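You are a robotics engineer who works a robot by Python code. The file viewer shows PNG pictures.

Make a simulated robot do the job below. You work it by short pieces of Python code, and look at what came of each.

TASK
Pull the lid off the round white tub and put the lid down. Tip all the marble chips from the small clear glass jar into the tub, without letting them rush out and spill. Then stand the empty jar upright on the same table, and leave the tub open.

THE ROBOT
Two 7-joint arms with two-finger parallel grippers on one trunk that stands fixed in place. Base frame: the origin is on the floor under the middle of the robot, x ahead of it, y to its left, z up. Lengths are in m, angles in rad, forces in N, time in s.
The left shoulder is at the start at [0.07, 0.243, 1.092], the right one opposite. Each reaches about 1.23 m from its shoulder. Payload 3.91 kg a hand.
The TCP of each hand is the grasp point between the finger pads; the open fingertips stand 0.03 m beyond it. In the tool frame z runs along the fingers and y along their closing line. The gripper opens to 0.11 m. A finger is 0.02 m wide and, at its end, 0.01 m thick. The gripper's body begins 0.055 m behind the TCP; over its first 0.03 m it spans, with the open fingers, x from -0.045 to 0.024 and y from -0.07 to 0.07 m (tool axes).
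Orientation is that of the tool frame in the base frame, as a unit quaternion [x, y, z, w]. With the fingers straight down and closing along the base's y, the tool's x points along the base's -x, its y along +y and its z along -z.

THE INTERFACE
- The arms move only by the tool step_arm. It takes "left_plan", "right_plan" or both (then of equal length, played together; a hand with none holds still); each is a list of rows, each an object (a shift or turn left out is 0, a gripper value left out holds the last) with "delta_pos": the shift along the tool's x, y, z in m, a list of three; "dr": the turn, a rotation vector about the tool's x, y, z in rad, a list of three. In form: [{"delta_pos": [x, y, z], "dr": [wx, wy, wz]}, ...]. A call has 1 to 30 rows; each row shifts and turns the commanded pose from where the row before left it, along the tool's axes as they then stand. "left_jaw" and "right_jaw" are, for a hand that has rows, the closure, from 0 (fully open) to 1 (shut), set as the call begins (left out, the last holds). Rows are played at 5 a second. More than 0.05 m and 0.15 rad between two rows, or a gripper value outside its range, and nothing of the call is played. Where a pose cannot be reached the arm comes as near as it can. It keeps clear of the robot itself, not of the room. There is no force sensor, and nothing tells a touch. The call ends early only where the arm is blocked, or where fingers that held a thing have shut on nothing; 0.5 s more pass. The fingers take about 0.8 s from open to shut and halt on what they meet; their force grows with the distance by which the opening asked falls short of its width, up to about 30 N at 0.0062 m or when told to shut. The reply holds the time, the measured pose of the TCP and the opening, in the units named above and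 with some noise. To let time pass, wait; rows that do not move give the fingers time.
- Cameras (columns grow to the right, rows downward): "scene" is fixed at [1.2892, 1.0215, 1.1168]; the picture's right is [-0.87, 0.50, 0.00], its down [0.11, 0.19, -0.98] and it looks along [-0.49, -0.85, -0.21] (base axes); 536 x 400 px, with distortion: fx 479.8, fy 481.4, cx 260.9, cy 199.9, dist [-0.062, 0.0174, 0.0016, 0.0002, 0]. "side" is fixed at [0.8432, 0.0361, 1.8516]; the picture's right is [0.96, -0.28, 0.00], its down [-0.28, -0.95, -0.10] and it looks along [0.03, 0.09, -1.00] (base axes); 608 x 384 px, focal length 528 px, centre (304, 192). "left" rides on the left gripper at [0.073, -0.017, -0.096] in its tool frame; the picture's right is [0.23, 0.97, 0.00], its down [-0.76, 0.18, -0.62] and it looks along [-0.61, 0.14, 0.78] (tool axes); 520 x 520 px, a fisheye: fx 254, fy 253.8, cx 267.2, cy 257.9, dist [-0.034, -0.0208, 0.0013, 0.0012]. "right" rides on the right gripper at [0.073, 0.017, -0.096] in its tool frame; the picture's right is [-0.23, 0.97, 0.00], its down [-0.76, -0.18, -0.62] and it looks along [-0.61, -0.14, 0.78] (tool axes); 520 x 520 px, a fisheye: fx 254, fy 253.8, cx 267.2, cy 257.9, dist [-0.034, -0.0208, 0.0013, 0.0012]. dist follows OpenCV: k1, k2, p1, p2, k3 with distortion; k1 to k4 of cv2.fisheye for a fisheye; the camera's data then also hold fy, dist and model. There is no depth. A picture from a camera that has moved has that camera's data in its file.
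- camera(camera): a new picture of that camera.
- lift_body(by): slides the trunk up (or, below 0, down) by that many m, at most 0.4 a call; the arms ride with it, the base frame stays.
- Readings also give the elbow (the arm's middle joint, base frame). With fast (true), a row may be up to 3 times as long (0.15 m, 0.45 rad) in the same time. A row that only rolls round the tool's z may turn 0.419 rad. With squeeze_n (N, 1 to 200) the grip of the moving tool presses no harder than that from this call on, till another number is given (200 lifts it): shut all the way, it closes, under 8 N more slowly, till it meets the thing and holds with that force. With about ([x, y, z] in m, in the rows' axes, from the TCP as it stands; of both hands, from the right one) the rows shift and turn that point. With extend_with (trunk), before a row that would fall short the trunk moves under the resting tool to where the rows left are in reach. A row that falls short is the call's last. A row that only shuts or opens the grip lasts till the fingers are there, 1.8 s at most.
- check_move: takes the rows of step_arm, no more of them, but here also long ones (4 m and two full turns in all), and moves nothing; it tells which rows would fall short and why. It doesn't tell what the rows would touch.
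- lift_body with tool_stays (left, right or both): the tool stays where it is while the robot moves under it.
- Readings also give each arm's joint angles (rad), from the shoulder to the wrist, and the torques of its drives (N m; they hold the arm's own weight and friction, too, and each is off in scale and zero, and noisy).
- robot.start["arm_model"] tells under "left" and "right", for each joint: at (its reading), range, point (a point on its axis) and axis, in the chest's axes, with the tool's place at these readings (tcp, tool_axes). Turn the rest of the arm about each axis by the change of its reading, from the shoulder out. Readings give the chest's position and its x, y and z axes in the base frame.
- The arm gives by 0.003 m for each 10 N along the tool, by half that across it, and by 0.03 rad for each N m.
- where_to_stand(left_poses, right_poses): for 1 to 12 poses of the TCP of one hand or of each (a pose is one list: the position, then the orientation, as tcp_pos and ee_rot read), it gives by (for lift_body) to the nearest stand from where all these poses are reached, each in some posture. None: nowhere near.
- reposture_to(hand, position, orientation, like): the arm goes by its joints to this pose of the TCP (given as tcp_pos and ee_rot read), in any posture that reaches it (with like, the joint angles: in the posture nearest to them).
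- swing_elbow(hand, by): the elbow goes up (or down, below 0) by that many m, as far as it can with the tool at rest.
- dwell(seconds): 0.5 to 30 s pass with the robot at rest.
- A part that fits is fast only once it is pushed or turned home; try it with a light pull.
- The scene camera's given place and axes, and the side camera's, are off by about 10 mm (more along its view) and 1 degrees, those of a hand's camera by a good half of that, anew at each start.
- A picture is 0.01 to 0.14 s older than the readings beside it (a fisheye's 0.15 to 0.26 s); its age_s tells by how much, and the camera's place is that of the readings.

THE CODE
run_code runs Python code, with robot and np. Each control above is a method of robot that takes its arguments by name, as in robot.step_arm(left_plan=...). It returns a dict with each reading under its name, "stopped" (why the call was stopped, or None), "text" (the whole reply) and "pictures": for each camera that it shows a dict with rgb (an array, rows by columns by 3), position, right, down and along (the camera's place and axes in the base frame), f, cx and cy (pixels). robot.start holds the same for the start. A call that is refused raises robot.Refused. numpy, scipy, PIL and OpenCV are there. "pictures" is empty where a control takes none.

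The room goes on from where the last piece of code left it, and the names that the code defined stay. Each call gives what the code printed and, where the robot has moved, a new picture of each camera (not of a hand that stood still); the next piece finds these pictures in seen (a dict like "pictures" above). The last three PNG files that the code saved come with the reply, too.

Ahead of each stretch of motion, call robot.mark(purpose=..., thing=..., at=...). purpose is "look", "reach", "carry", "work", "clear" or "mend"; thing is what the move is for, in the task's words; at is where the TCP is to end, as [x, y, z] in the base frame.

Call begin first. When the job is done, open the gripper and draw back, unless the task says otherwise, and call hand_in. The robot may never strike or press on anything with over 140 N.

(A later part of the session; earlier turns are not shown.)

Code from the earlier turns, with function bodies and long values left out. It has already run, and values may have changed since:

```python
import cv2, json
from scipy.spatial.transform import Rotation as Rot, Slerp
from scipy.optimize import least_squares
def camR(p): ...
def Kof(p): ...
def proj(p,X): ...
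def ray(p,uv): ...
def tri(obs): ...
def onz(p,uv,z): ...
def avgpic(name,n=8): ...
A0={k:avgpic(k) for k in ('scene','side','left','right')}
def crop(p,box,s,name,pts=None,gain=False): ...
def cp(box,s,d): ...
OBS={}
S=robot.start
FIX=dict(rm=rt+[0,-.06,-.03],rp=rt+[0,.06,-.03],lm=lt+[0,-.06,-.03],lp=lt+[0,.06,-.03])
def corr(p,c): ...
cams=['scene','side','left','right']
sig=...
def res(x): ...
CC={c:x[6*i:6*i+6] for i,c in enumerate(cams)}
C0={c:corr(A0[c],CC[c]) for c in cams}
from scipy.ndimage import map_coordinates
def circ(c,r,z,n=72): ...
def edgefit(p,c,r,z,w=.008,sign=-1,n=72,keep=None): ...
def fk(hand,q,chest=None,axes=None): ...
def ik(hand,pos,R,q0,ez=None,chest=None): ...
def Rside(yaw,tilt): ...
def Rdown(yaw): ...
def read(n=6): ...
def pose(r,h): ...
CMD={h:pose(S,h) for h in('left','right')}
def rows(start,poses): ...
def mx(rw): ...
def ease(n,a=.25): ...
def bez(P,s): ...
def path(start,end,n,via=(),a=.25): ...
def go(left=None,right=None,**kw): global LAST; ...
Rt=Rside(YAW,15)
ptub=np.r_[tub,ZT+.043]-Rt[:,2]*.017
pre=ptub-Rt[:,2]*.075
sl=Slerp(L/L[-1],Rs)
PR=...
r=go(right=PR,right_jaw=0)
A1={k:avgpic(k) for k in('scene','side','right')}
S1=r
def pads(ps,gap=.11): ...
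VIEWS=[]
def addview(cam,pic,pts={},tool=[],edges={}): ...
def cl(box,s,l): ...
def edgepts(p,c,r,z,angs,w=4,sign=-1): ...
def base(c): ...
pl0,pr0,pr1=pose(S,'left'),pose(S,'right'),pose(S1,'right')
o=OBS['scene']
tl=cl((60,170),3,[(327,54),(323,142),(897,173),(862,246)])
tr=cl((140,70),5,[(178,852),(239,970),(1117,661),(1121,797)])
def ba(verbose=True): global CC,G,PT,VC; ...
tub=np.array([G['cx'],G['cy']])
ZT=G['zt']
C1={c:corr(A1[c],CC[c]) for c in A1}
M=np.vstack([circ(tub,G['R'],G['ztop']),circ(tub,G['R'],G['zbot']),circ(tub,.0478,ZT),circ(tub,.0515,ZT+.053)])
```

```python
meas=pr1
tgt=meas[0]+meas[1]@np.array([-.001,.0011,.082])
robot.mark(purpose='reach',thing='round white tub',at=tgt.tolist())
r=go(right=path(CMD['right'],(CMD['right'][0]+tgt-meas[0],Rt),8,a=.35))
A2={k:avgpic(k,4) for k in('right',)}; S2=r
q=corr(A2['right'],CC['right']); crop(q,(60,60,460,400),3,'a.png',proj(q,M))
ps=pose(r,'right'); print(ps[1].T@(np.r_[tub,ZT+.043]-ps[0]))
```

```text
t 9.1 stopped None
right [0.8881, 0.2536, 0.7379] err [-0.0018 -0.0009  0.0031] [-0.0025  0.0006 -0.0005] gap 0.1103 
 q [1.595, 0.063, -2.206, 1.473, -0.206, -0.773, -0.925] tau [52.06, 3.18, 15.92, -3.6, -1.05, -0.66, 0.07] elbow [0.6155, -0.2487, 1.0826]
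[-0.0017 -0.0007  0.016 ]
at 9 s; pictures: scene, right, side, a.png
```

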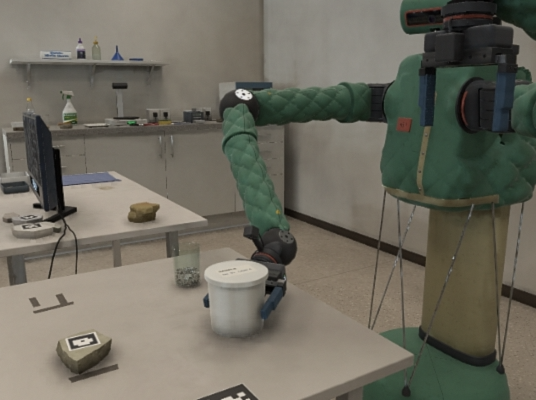

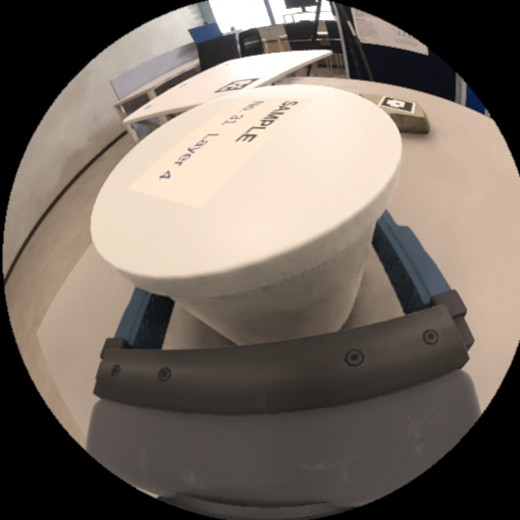

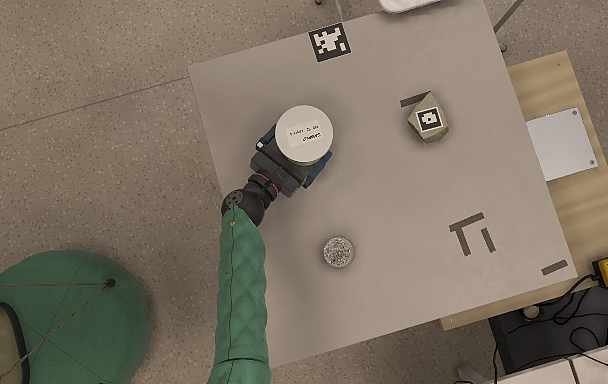

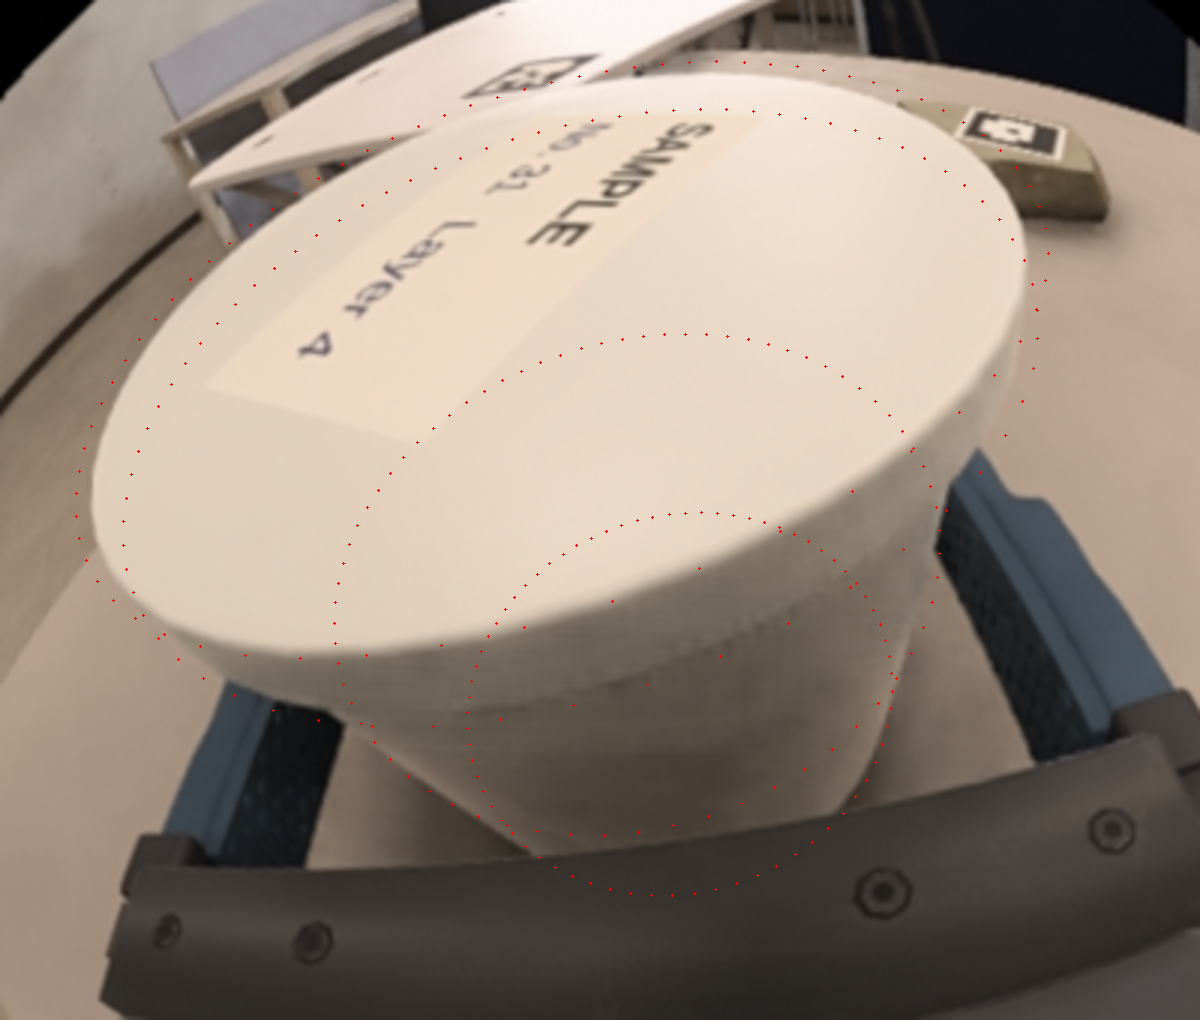

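```python
def snap(p,U,cen,w=2.5,sign=-1):
    g=p['frgb'].mean(2)**2.2; out=[]; gy,gx=np.gradient(cv2.GaussianBlur(g,(0,0),2))
    for u in U:
        n=np.array([map_coordinates(gx,[[u[1]],[u[0]]],order=1)[0],map_coordinates(gy,[[u[1]],[u[0]]],order=1)[0]]); n/=np.linalg.norm(n)
        ts=np.linspace(-w,w,101); V=u+ts[:,None]*n; v=map_coordinates(g,[V[:,1],V[:,0]],order=3); out.append(V[np.gradient(v).argmax()])
    return np.array(out)
U=cl((60,60),3,[(93,490),(105,420),(150,335),(230,250),(320,185),(640,76),(740,75),(850,93),(940,135),(1003,195),(1026,260),(1005,340),(920,440),(800,515),(650,582),(500,630),(330,653),(200,632),(115,570)])
addview('right',A2['right'],cp((60,60),3,dict(rock=(1012,133),L1=(205,387),L4=(420,444),L3=(764,118))),[],{'top':snap(A2['right'],U,None),'bot':cl((60,60),3,[(240,687),(300,706),(450,712),(600,675),(750,620)])})
U=cl((140,70),5,[(114,410),(140,335),(200,268),(300,197),(690,82),(800,80),(900,100),(965,140),(988,185),(930,258),(800,335),(600,405),(400,455),(250,468),(150,450)])
VIEWS[4]['edges']['top']=snap(A1['right'],U,None)
ba()
r=go(right=[CMD['right']],right_jaw=1); S3=r
```

```text
scene pts 0.91
   tool [ 0.14 -0.72]
   tool [-0.03 -0.2 ]
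   tool [ 0.19 -0.41]
   tool [-1.06 -1.47]
   tool [-0.38 -0.22]
   edge top -0.06 0.22
side pts 1.02
   tool [-0.38  1.99]
   tool [-1.25  1.52]
   edge top -0.11 0.24
left pts 0.59
   tool [ 0.02 -0.68]
   tool [0.2  1.11]
   tool [ 0.19 -1.06]
   tool [-1.01  0.98]
   edge top 0.01 0.14
right pts 0.56
   edge top -0.02 0.19
right pts 1.52
   tool [ 0.1  -0.92]
   tool [0.98 0.34]
   tool [-0.32 -1.15]
   tool [-0.27  1.49]
   edge top 0.09 0.29
   edge bot -0.24 0.49
right pts 0.29
   edge top -0.01 0.29
   edge bot 0.65 1.8
84.13903676197414 {'zt': 0.6888, 'tip': 0.0305, 'cx': 0.9, 'cy': 0.2636, 'ztop': 0.7992, 'zbot': 0.7897, 'R': 0.0584} [0.0008 0.0009 0.0007 0.0006 0.0005 0.0005 0.0002]
scene [-0.0008  0.0016  0.0125  0.0041  0.0068  0.006 ]
side [-0.0005 -0.0051  0.0022  0.0081 -0.0079 -0.0028]
left [ 0.0015  0.0021  0.0066  0.0068 -0.0006 -0.0011]
right [-0.0003 -0.0063  0.002  -0.0056  0.0009  0.0036]
t 10.2 stopped None
right [0.8882, 0.2534, 0.7384] err [-0.0017 -0.0011  0.0036] [-0.0014  0.001  -0.002 ] gap 0.1009 
 q [1.595, 0.063, -2.204, 1.473, -0.204, -0.771, -0.927] tau [52.99, 1.27, 13.53, -3.0, -1.19, -0.26, 0.17] elbow [0.613, -0.2484, 1.0824]
at 10 s; pictures: scene, right, side
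```

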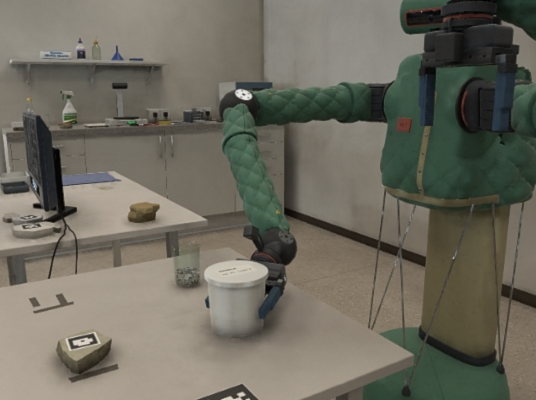

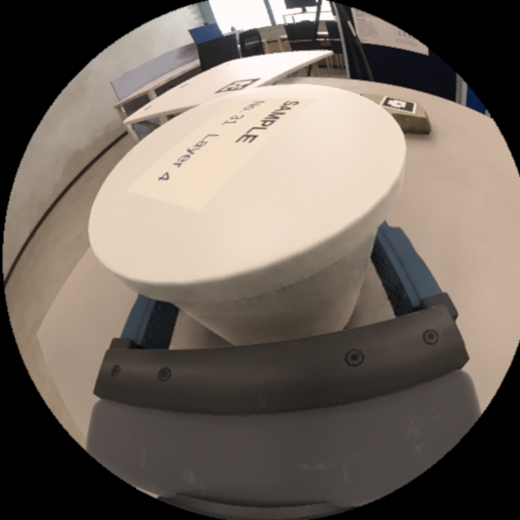

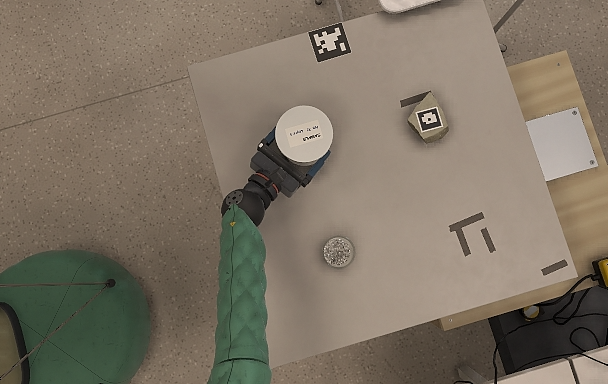

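```python
tub=np.array([G['cx'],G['cy']]); ZT=G['zt']
Rl=Rdown(-55); n_=Rl[:,0]
lidc=np.r_[tub+[-.001,-.001],0]
pg=lidc+n_*.0325+[0,0,G['zbot']-.002+.0305]; ppre=lidc+n_*.040+[0,0,.846]
PL=path(CMD['left'],(ppre,Rl),18,via=[ppre+n_*.04+[0,0,.13]],a=.25)
rw=rows(CMD['left'],PL+[(pg,Rl)]); print(mx(rw)); t=robot.check_move(left_plan=rw)['text']; print(t)
if t.startswith('every'):
    robot.mark(purpose='reach',thing='lid of the round white tub',at=pg.tolist())
    r=go(left=PL,left_jaw=0); S4=r
    A4={k:avgpic(k) for k in cams}
    q=corr(A4['left'],CC['left']); M=np.vstack([circ(tub,G['R'],G['ztop']),circ(tub,G['R'],G['zbot']),pads(pose(r,'left'))])
    crop(q,(100,120,420,360),4,'a.png',proj(q,M))
```

```text
(19, np.float64(0.0409), np.float64(0.0708))
every row is in reach
t 15.0 stopped None
left [0.8735, 0.2951, 0.8486] err [-0.0026 -0.0003  0.0026] [-0.0045  0.0001 -0.0049] gap 0.11 
 q [1.351, 0.787, -1.323, 1.552, 1.407, -1.649, -0.225] tau [48.79, 4.12, 19.61, 3.84, 0.35, -0.33, -0.15] elbow [0.4677, 0.5994, 1.0122]
at 15 s; pictures: scene, left, side, a.png
```

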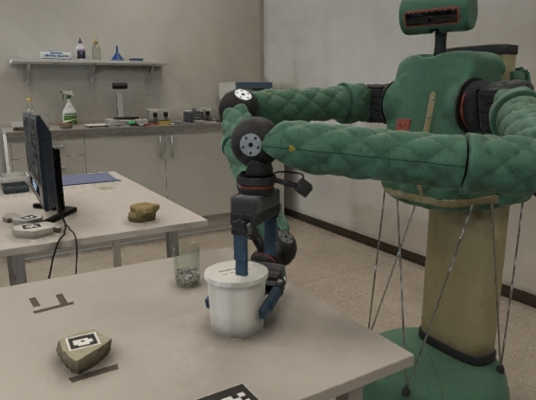

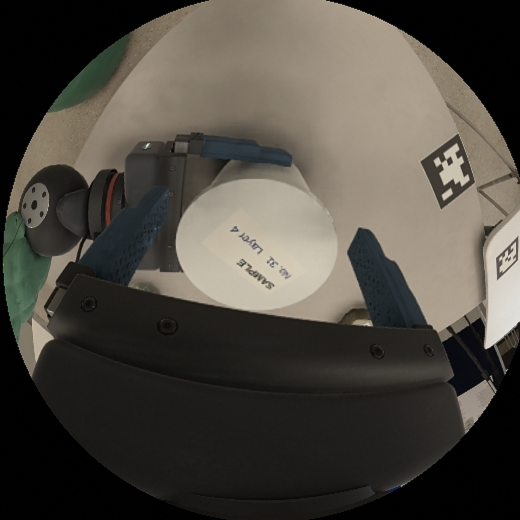

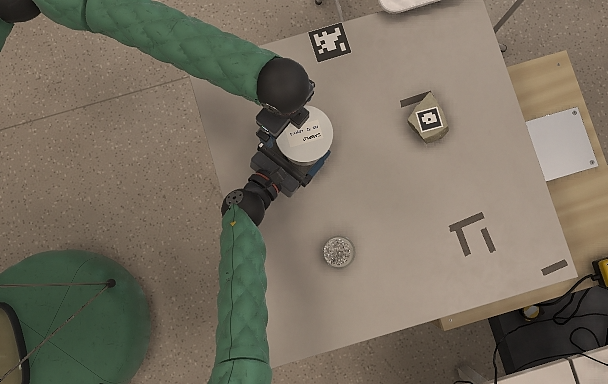

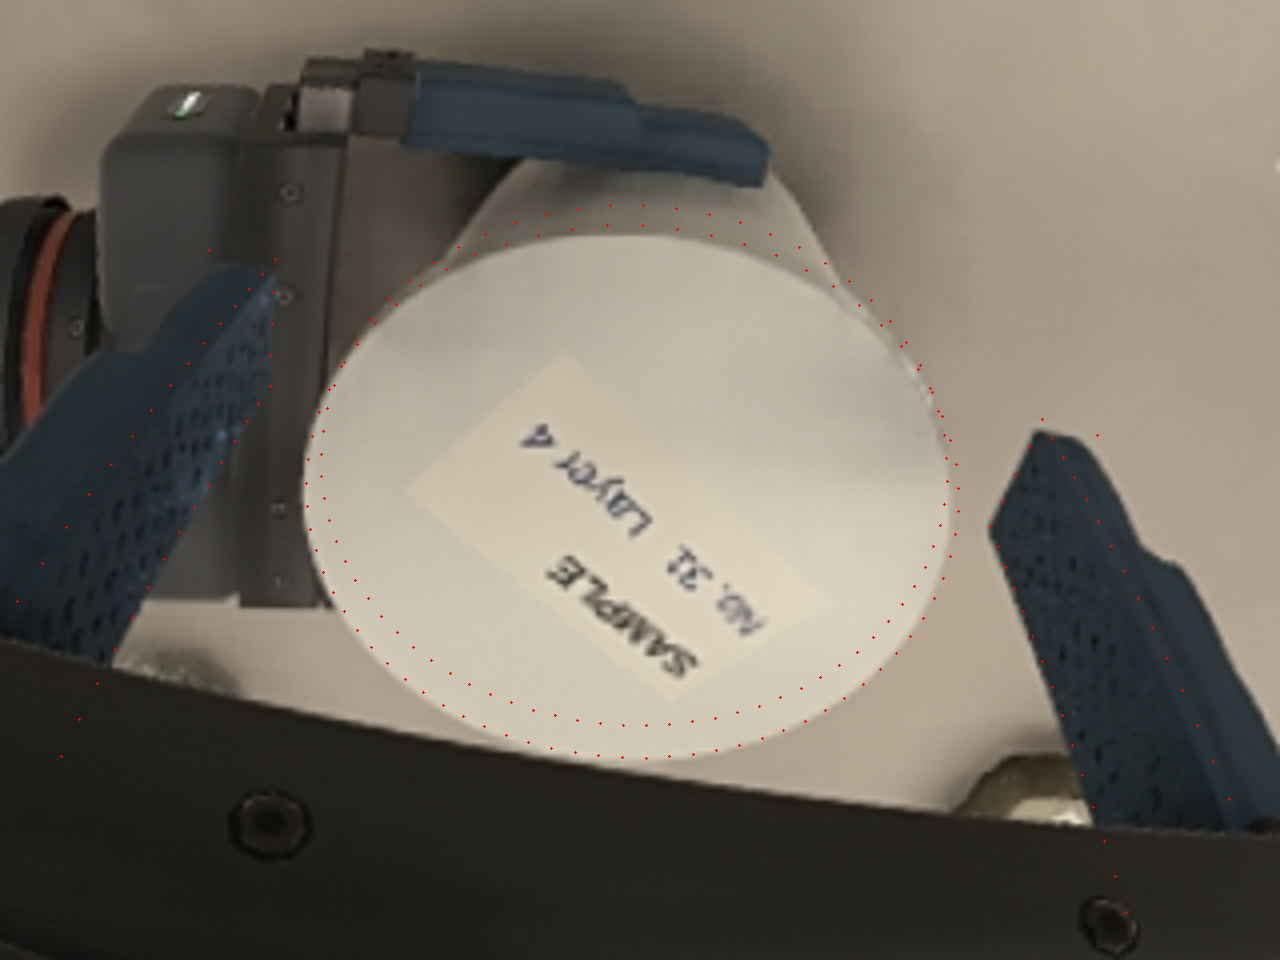

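```python
C4={c:corr(A4[c],CC[c]) for c in cams}
def circ3(c,r,tl=(0,0),n=360):
    return circ((0,0),r,0,n)@Rot.from_rotvec([tl[0],tl[1],0]).as_matrix().T+c
def cdist(q,U,X):
    Cc=proj(q,X); n=len(X); i=np.argmin(((U[:,None]-Cc[None])**2).sum(2),1); t=Cc[(i+1)%n]-Cc[i-1]; t/=np.linalg.norm(t,axis=1)[:,None]; d=U-Cc[i]; return d[:,0]*t[:,1]-d[:,1]*t[:,0]
E={'left':edgepts(C4['left'],tub,.058,G['ztop'],range(0,360,10),3.5),'right':edgepts(C4['right'],tub-.001,.0582,G['ztop'],range(80,340,10),5),'side':edgepts(C4['side'],tub-.001,.0582,G['ztop'],range(-150,50,10),2)}
for use,freeR,freeT in((['left'],0,0),(['right'],0,0),(['left'],0,1),(['right'],0,1),(['left','right','side'],1,1)):
    s=least_squares(lambda x:np.concatenate([cdist(C4[c],E[c],circ3(x[:3],x[3] if freeR else .058,x[4:]*freeT)) for c in use]),[*tub,.799,.058,0,0],loss='cauchy',f_scale=.4,x_scale=.001)
    ps=pose(S4,'left'); print(use,s.x,np.median(abs(s.fun)),'in tool',ps[1].T@(s.x[:3]-ps[0]))
M=np.vstack([circ3(s.x[:3],s.x[3],s.x[4:],72),pads(ps)])
crop(C4['right'],(0,0,520,330),3,'a.png',proj(C4['right'],M))
crop(C4['scene'],(190,215,320,345),8,'b.png',proj(C4['scene'],M))
print(ps[1].T@(A4['left']['position']-ps[0]), pl0[1].T@(A0['left']['position']-pl0[0]))
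```

```text
['left'] [0.9    0.2622 0.7996 0.058  0.     0.    ] 0.14661885740853117 in tool [-0.0419  0.0031  0.0491]
['right'] [0.9009 0.2617 0.7996 0.058  0.     0.    ] 0.17431149908268054 in tool [-0.0429  0.0037  0.0491]
['left'] [ 0.9     0.2621  0.7995  0.1151 -0.0017 -0.0036] 0.15794667015266978 in tool [-0.042   0.0031  0.0492]
['right'] [ 0.9009  0.2618  0.7996 -0.4691  0.0017 -0.0035] 0.13614848029096502 in tool [-0.0428  0.0037  0.0491]
['left', 'right', 'side'] [ 0.9001  0.262   0.7996  0.058  -0.0026 -0.0081] 0.27302158122037223 in tool [-0.0421  0.0031  0.0491]
[ 0.0719 -0.0169 -0.0955] [ 0.0739 -0.0165 -0.0956]
at 15 s; pictures: a.png, b.png
```

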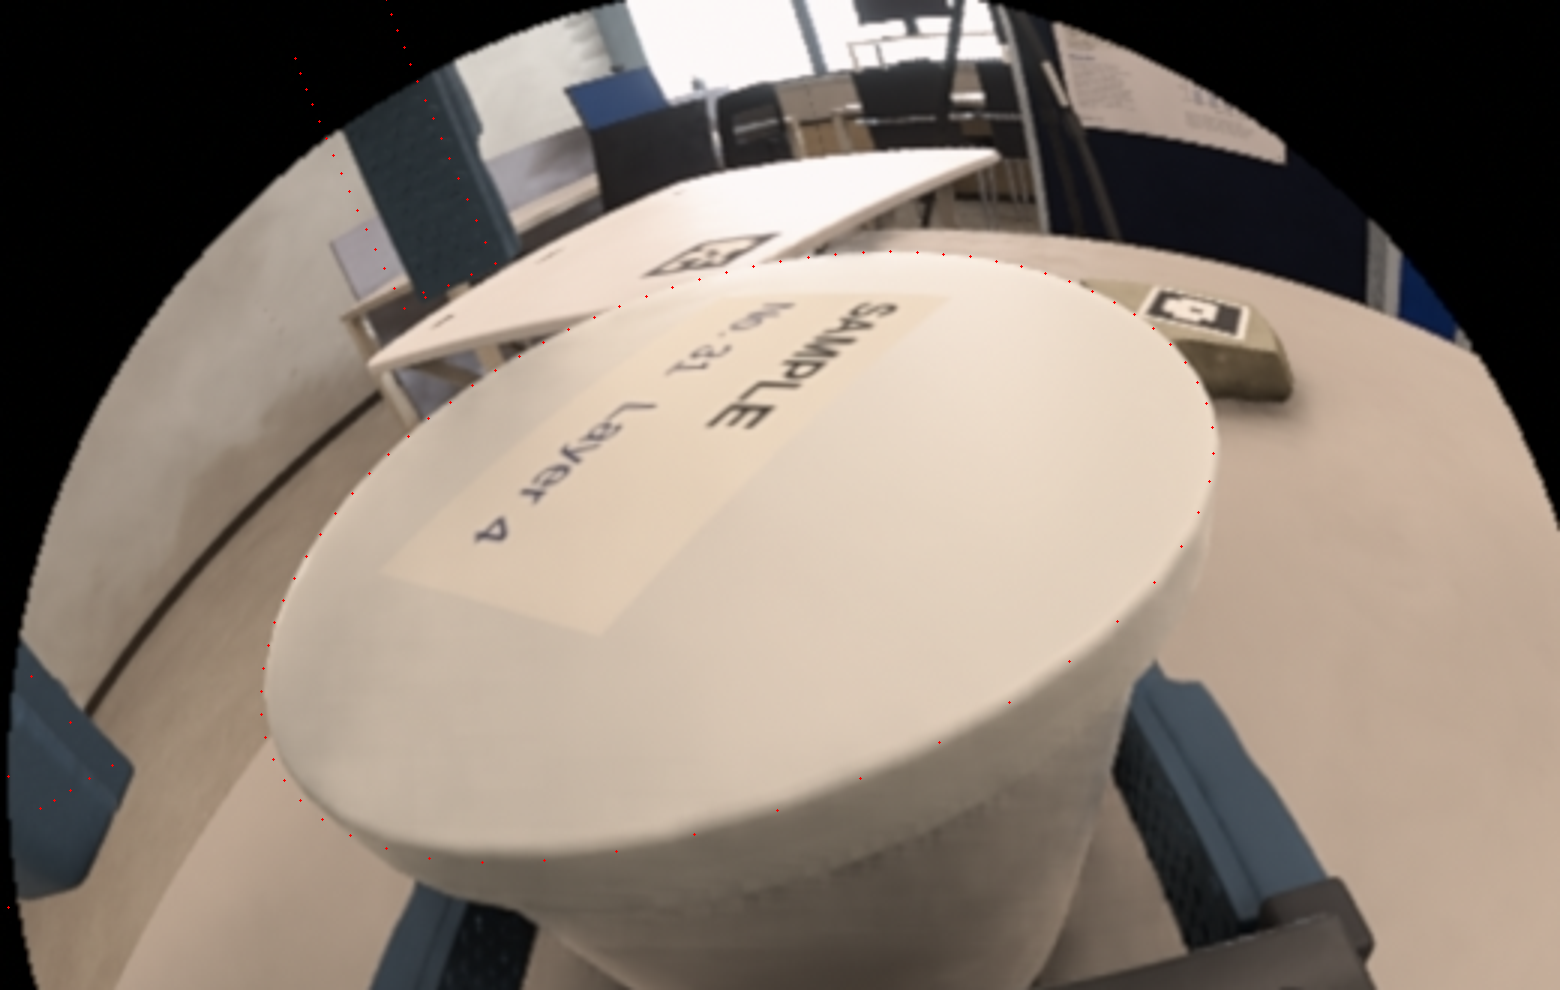

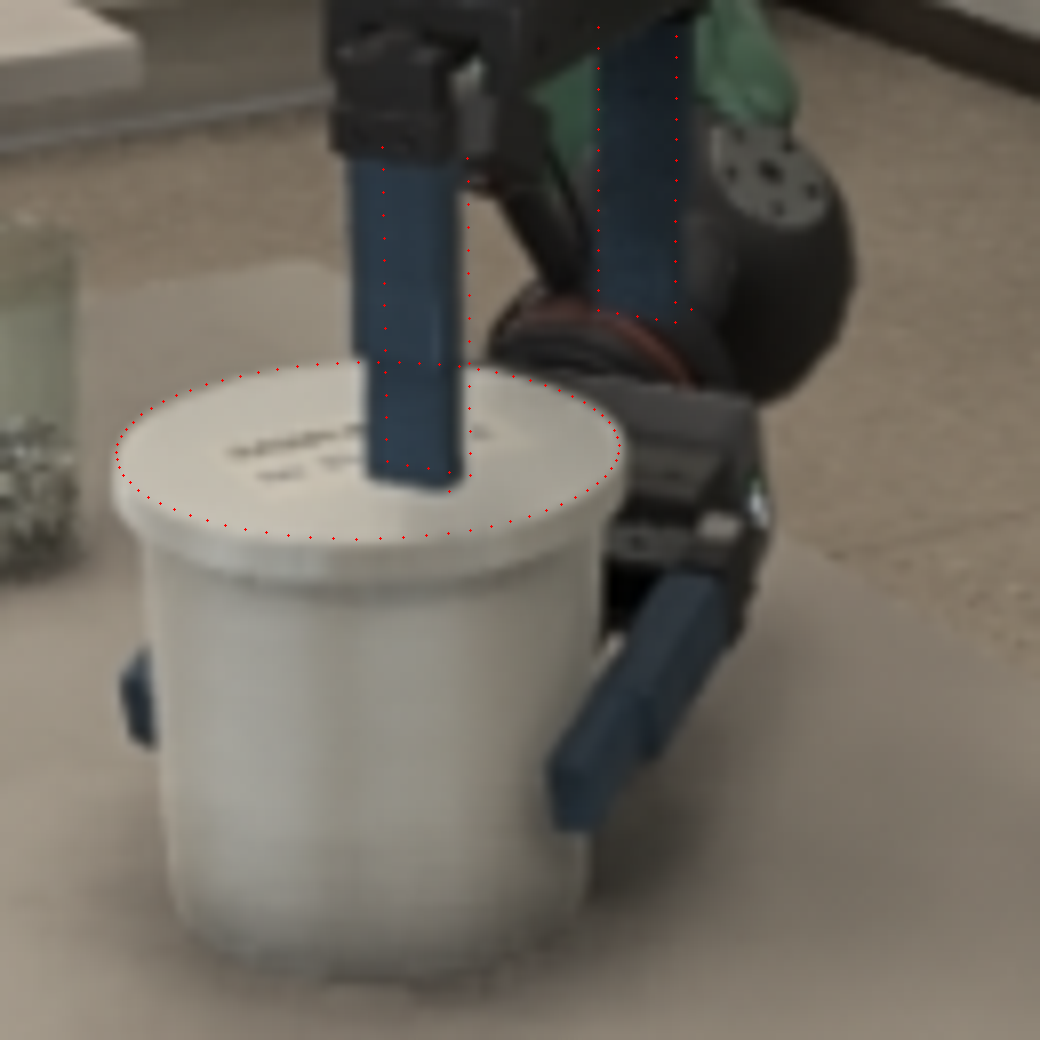

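```python
CAMT={'left':np.array([.073,-.017,-.0958]),'right':np.array([.073,.017,-.0958])}
CAMR={h:pose(S,h)[1].T@camR(A0[h]) for h in('left','right')}
# symmetric nominal mounts
a=(CAMR['left']+np.diag([1,-1,1])@CAMR['right']@np.diag([-1,1,1]))/2; U_,_,V_=np.linalg.svd(a); CAMR['left']=U_@V_; CAMR['right']=np.diag([1,-1,1])@CAMR['left']@np.diag([-1,1,1])
def toolcam(p,h):
    q=dict(p); q['position']=CAMT[h]; q['right'],q['down'],q['along']=CAMR[h].T; return corr(q,CC[h])
def campose(p,h):
    R=camR(p)@CAMR[h].T; return p['position']-R@CAMT[h],R
print(campose(A4['left'],'left')[0],S4['left_tcp_pos'])
p0=CMD['left'][0]; d=np.array([-.0103,.003,.0303])
PL=path(CMD['left'],(p0+Rl@d,Rl),8,via=[p0+Rl@[-.002,.003,.02],p0+Rl@[-.003,.003,.0303]],a=.35)
r=go(left=PL); S5=r
A5={k:avgpic(k,6) for k in('left','right','scene')}
def lidfit(p,c0,tilt=True,w=4,tl0=(0,0),angs=None):
    q=toolcam(p,'left'); U=edgepts(q,c0,.058,c0[2],angs or (list(range(-55,56,8))+list(range(100,140,6))+list(range(225,262,6))),w)
    s=least_squares(lambda x:cdist(q,U,circ3(x[:3],.058,x[3:]*tilt)),[*c0,*tl0],loss='cauchy',f_scale=.4,x_scale=.001); return s.x,np.median(abs(s.fun)),len(U)
f=lidfit(A5['left'],(-.0305,0,.0185),False); print(f)
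q=toolcam(A5['left'],'left'); crop(q,(100,120,420,360),4,'a.png',proj(q,circ3(f[0][:3],.058,(0,0),72)))
crop(A5['right'],(0,0,520,330),3,'b.png')
crop(A5['scene'],(190,215,320,345),8,'c.png')
```

```text
[0.8746 0.2946 0.8484] [0.8735, 0.2951, 0.8486]
t 17.0 stopped None
left [0.8825, 0.2881, 0.8183] err [-0.0019 -0.0005  0.0026] [-0.0045  0.0001 -0.0049] gap 0.11 
 q [1.321, 0.764, -1.33, 1.52, 1.381, -1.62, -0.236] tau [49.95, 4.47, 19.05, 4.53, 0.17, -0.29, -0.08] elbow [0.4776, 0.5916, 0.9973]
(array([-0.032 , -0.0008,  0.0191,  0.    ,  0.    ]), np.float64(0.1778610639821481), 26)
at 17 s; pictures: scene, left, side, a.png, b.png, c.png
```

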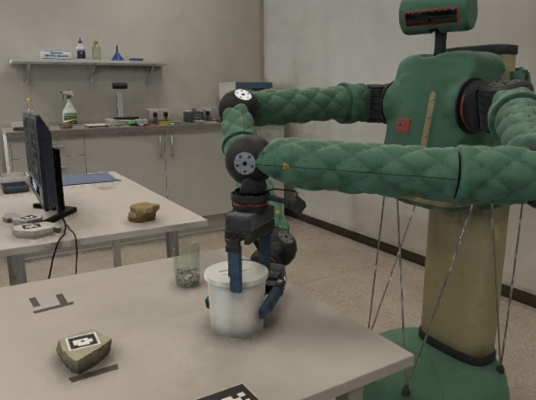

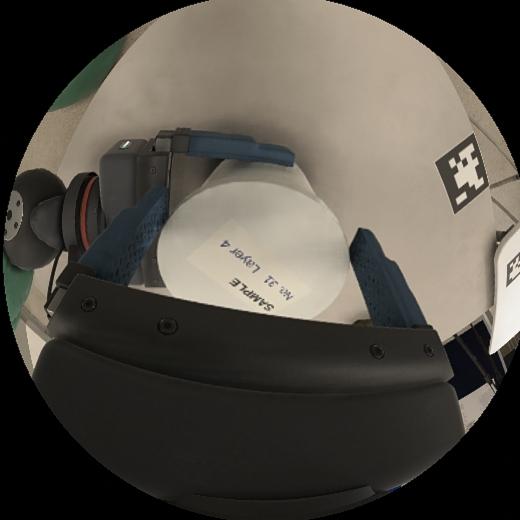

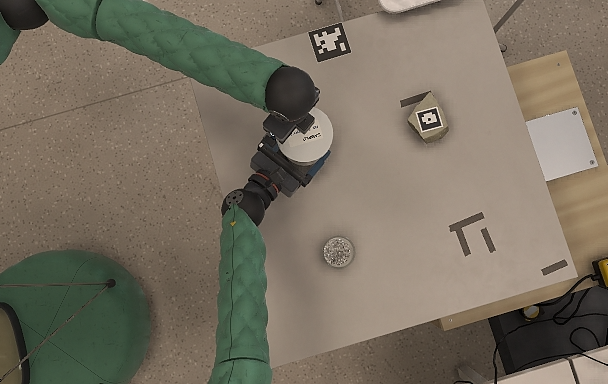

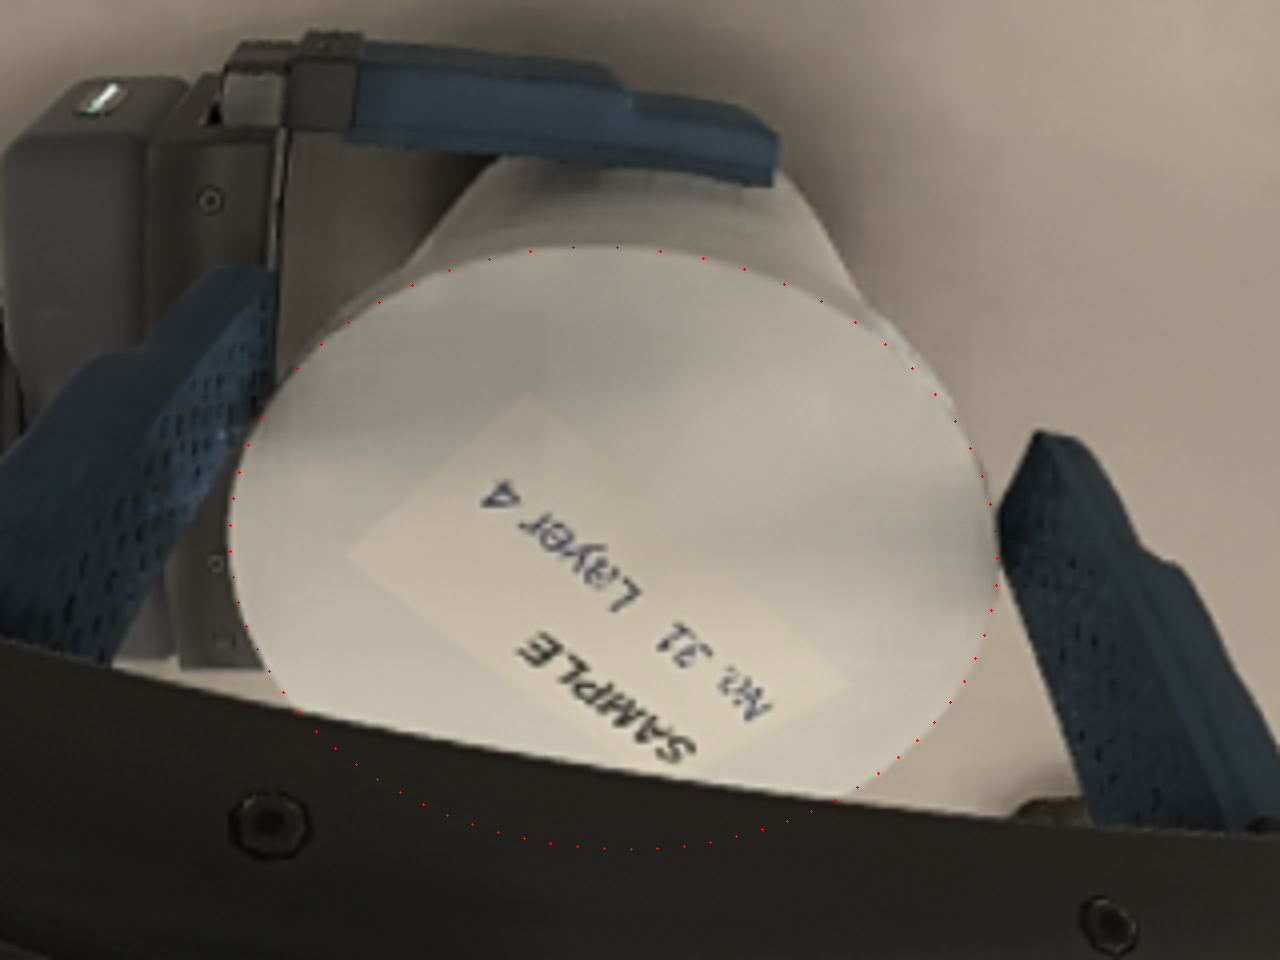

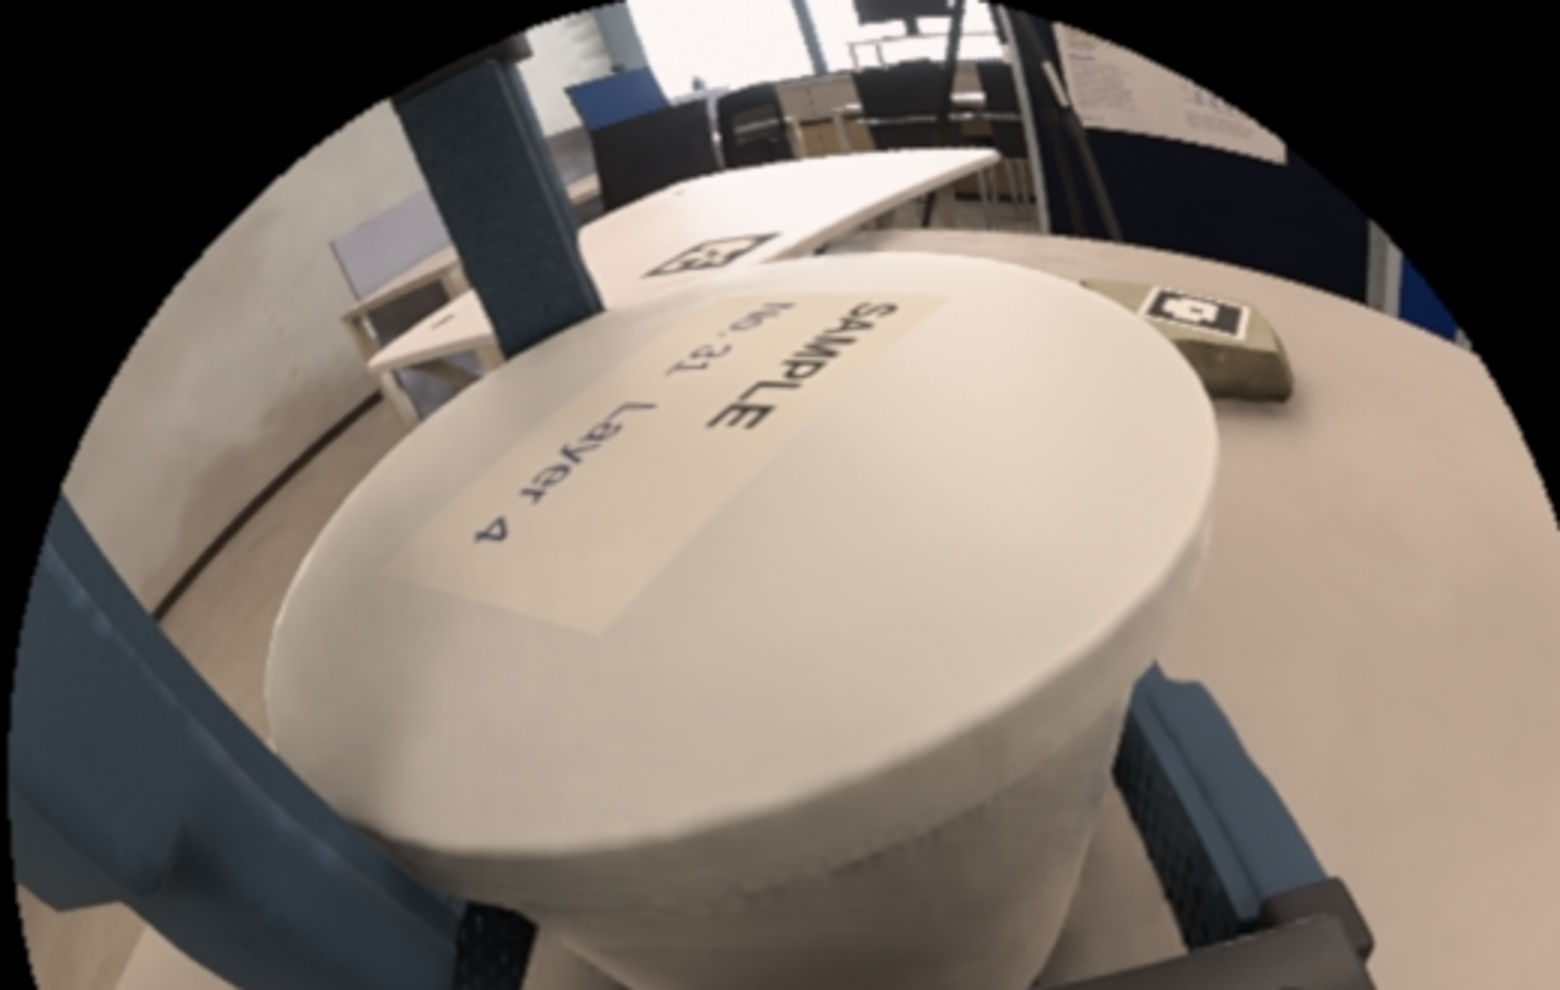

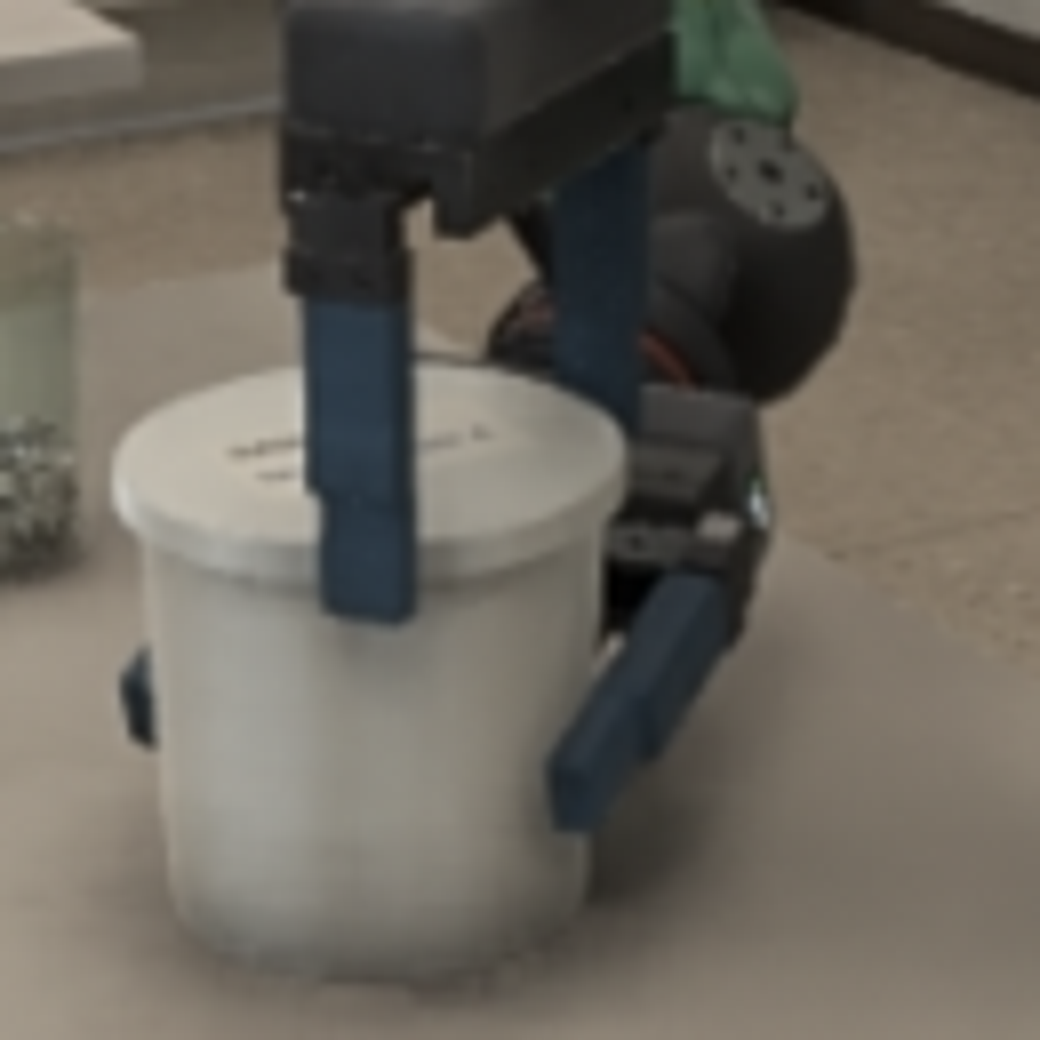

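```python
r=go(left=[CMD['left']],left_jaw=1); S6=r
A6={k:avgpic(k,4) for k in('left','right')}
f=lidfit(A6['left'],(-.032,0,.019),False); print(f, r['right_tcp_pos'],r['right_finger_gap'],r['right_joint torques'])
q=toolcam(A6['left'],'left'); crop(q,(100,120,420,360),4,'a.png',proj(q,circ3(f[0][:3],.058,(0,0),72)))
crop(A6['right'],(0,0,520,330),2,'b.png')
```

```text
t 18.1 stopped None
left [0.8829, 0.2879, 0.8186] err [-0.0015 -0.0007  0.0029] [-0.0044  0.0045 -0.0005] gap 0.1085 
 q [1.321, 0.763, -1.328, 1.517, 1.382, -1.621, -0.234] tau [49.71, 5.46, 19.45, 5.33, 0.06, 0.06, 0.05] elbow [0.4743, 0.5893, 0.9989]
(array([-0.0313, -0.0008,  0.0191,  0.    ,  0.    ]), np.float64(0.17793637379885124), 26) [0.889, 0.2528, 0.7376] 0.1009 [51.42, 1.76, 15.47, -2.0, -1.18, -0.49, 0.0]
at 18 s; pictures: scene, side, a.png, b.png
```

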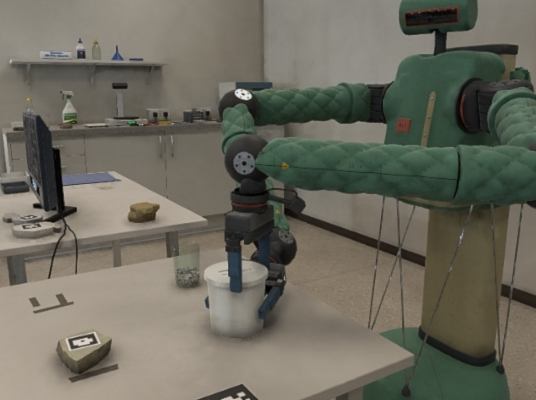

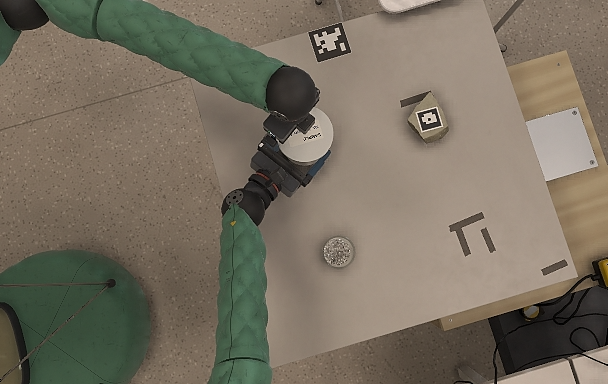

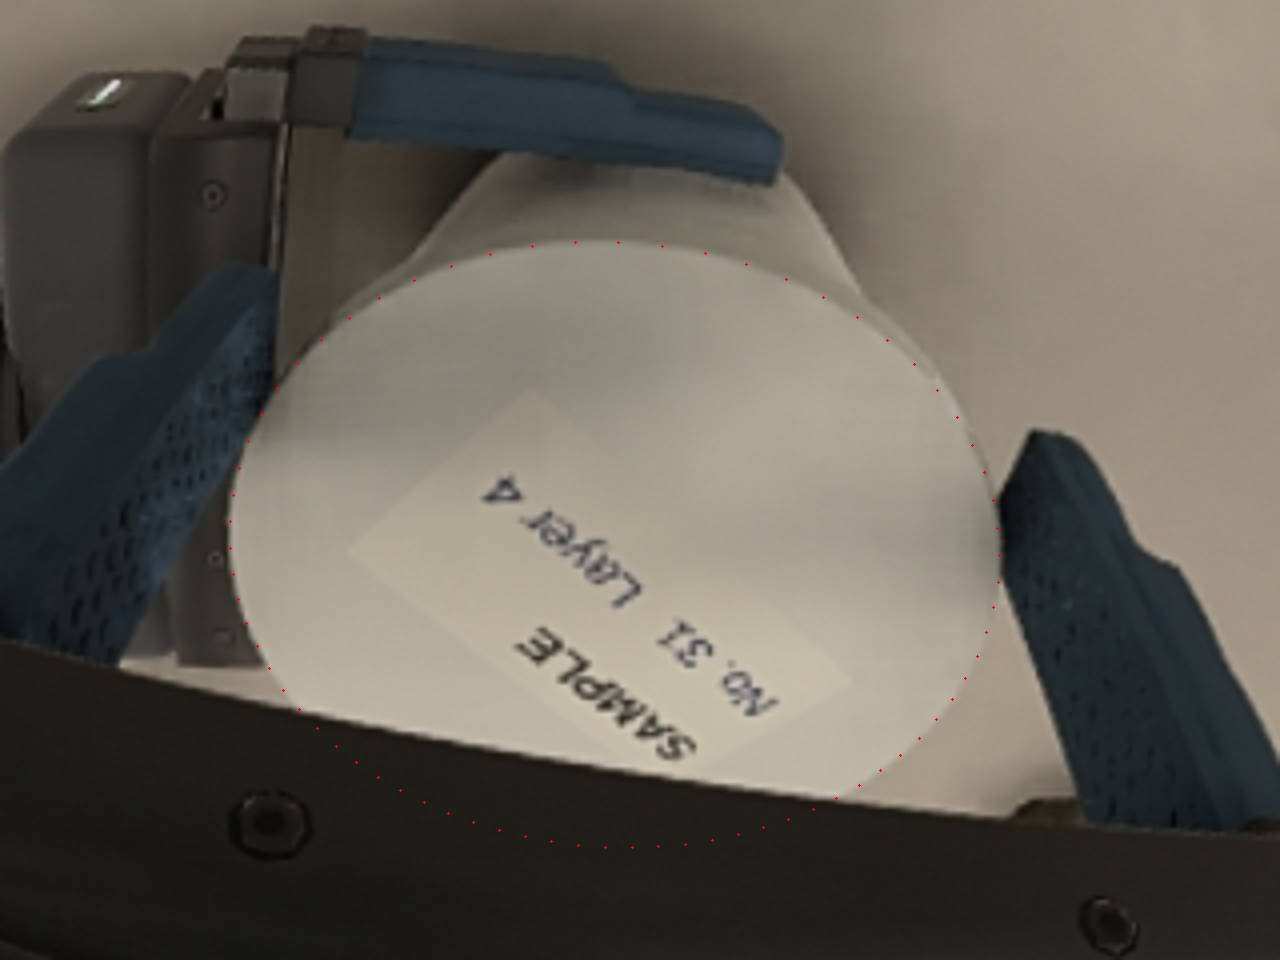

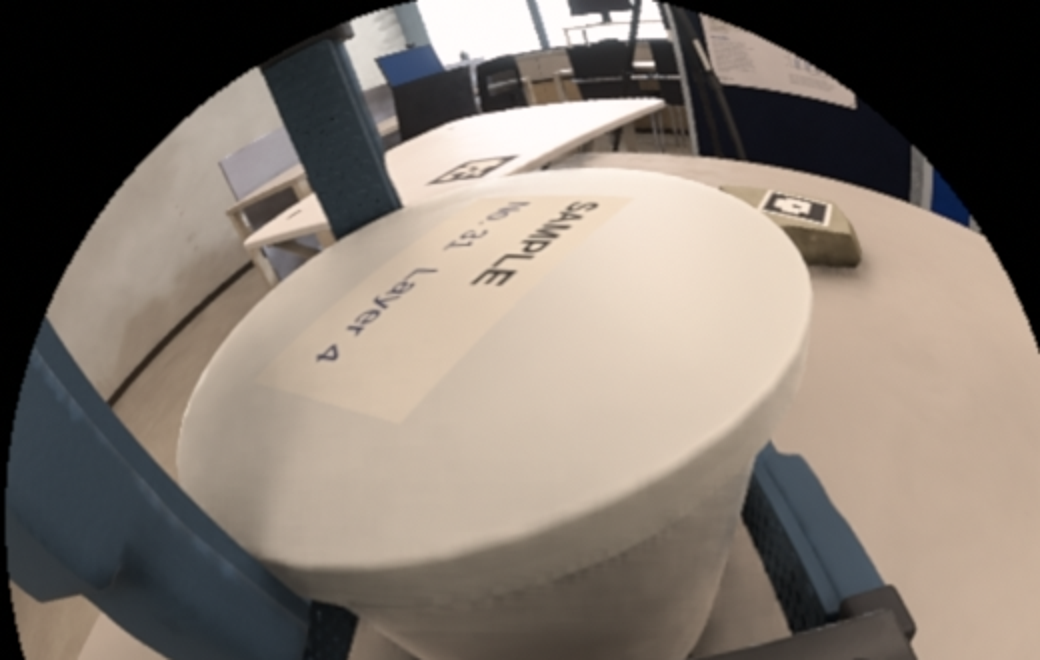

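```python
p0=CMD['left'][0]
robot.mark(purpose='work',thing='lid of the round white tub',at=(np.array(S6['left_tcp_pos'])+[0,0,.016]).tolist())
r=go(left=path(CMD['left'],(p0+[0,0,.016],Rl),8,a=.2)); S7=r
A7={k:avgpic(k,3) for k in('left','right','scene')}
f=lidfit(A7['left'],(-.0313,0,.019),True,w=6); print(f, r['right_tcp_pos'],r['right_finger_gap'],r['right_joint torques'])
q=toolcam(A7['left'],'left'); crop(q,(100,120,420,360),4,'a.png',proj(q,circ3((-.0313,-.0008,.0191),.058,(0,0),72)))
crop(A7['right'],(0,0,520,330),2,'b.png')
crop(A7['scene'],(190,215,320,345),8,'c.png')
```

```text
t 20.1 stopped None
left [0.8831, 0.2875, 0.8341] err [-0.0013 -0.0011  0.0024] [-0.0018  0.0009 -0.0049] gap 0.1072 
 q [1.335, 0.761, -1.319, 1.52, 1.389, -1.642, -0.232] tau [50.14, 4.12, 20.11, 4.99, 0.22, -0.26, -0.03] elbow [0.4779, 0.5918, 1.005]
(array([-0.0327, -0.0007,  0.0191, -0.0037, -0.0069]), np.float64(0.11518600273244706), 25) [0.8887, 0.2528, 0.7375] 0.1009 [54.22, 2.21, 15.06, -3.43, -1.08, -0.9, -0.14]
at 20 s; pictures: scene, left, side, a.png, b.png, c.png
```

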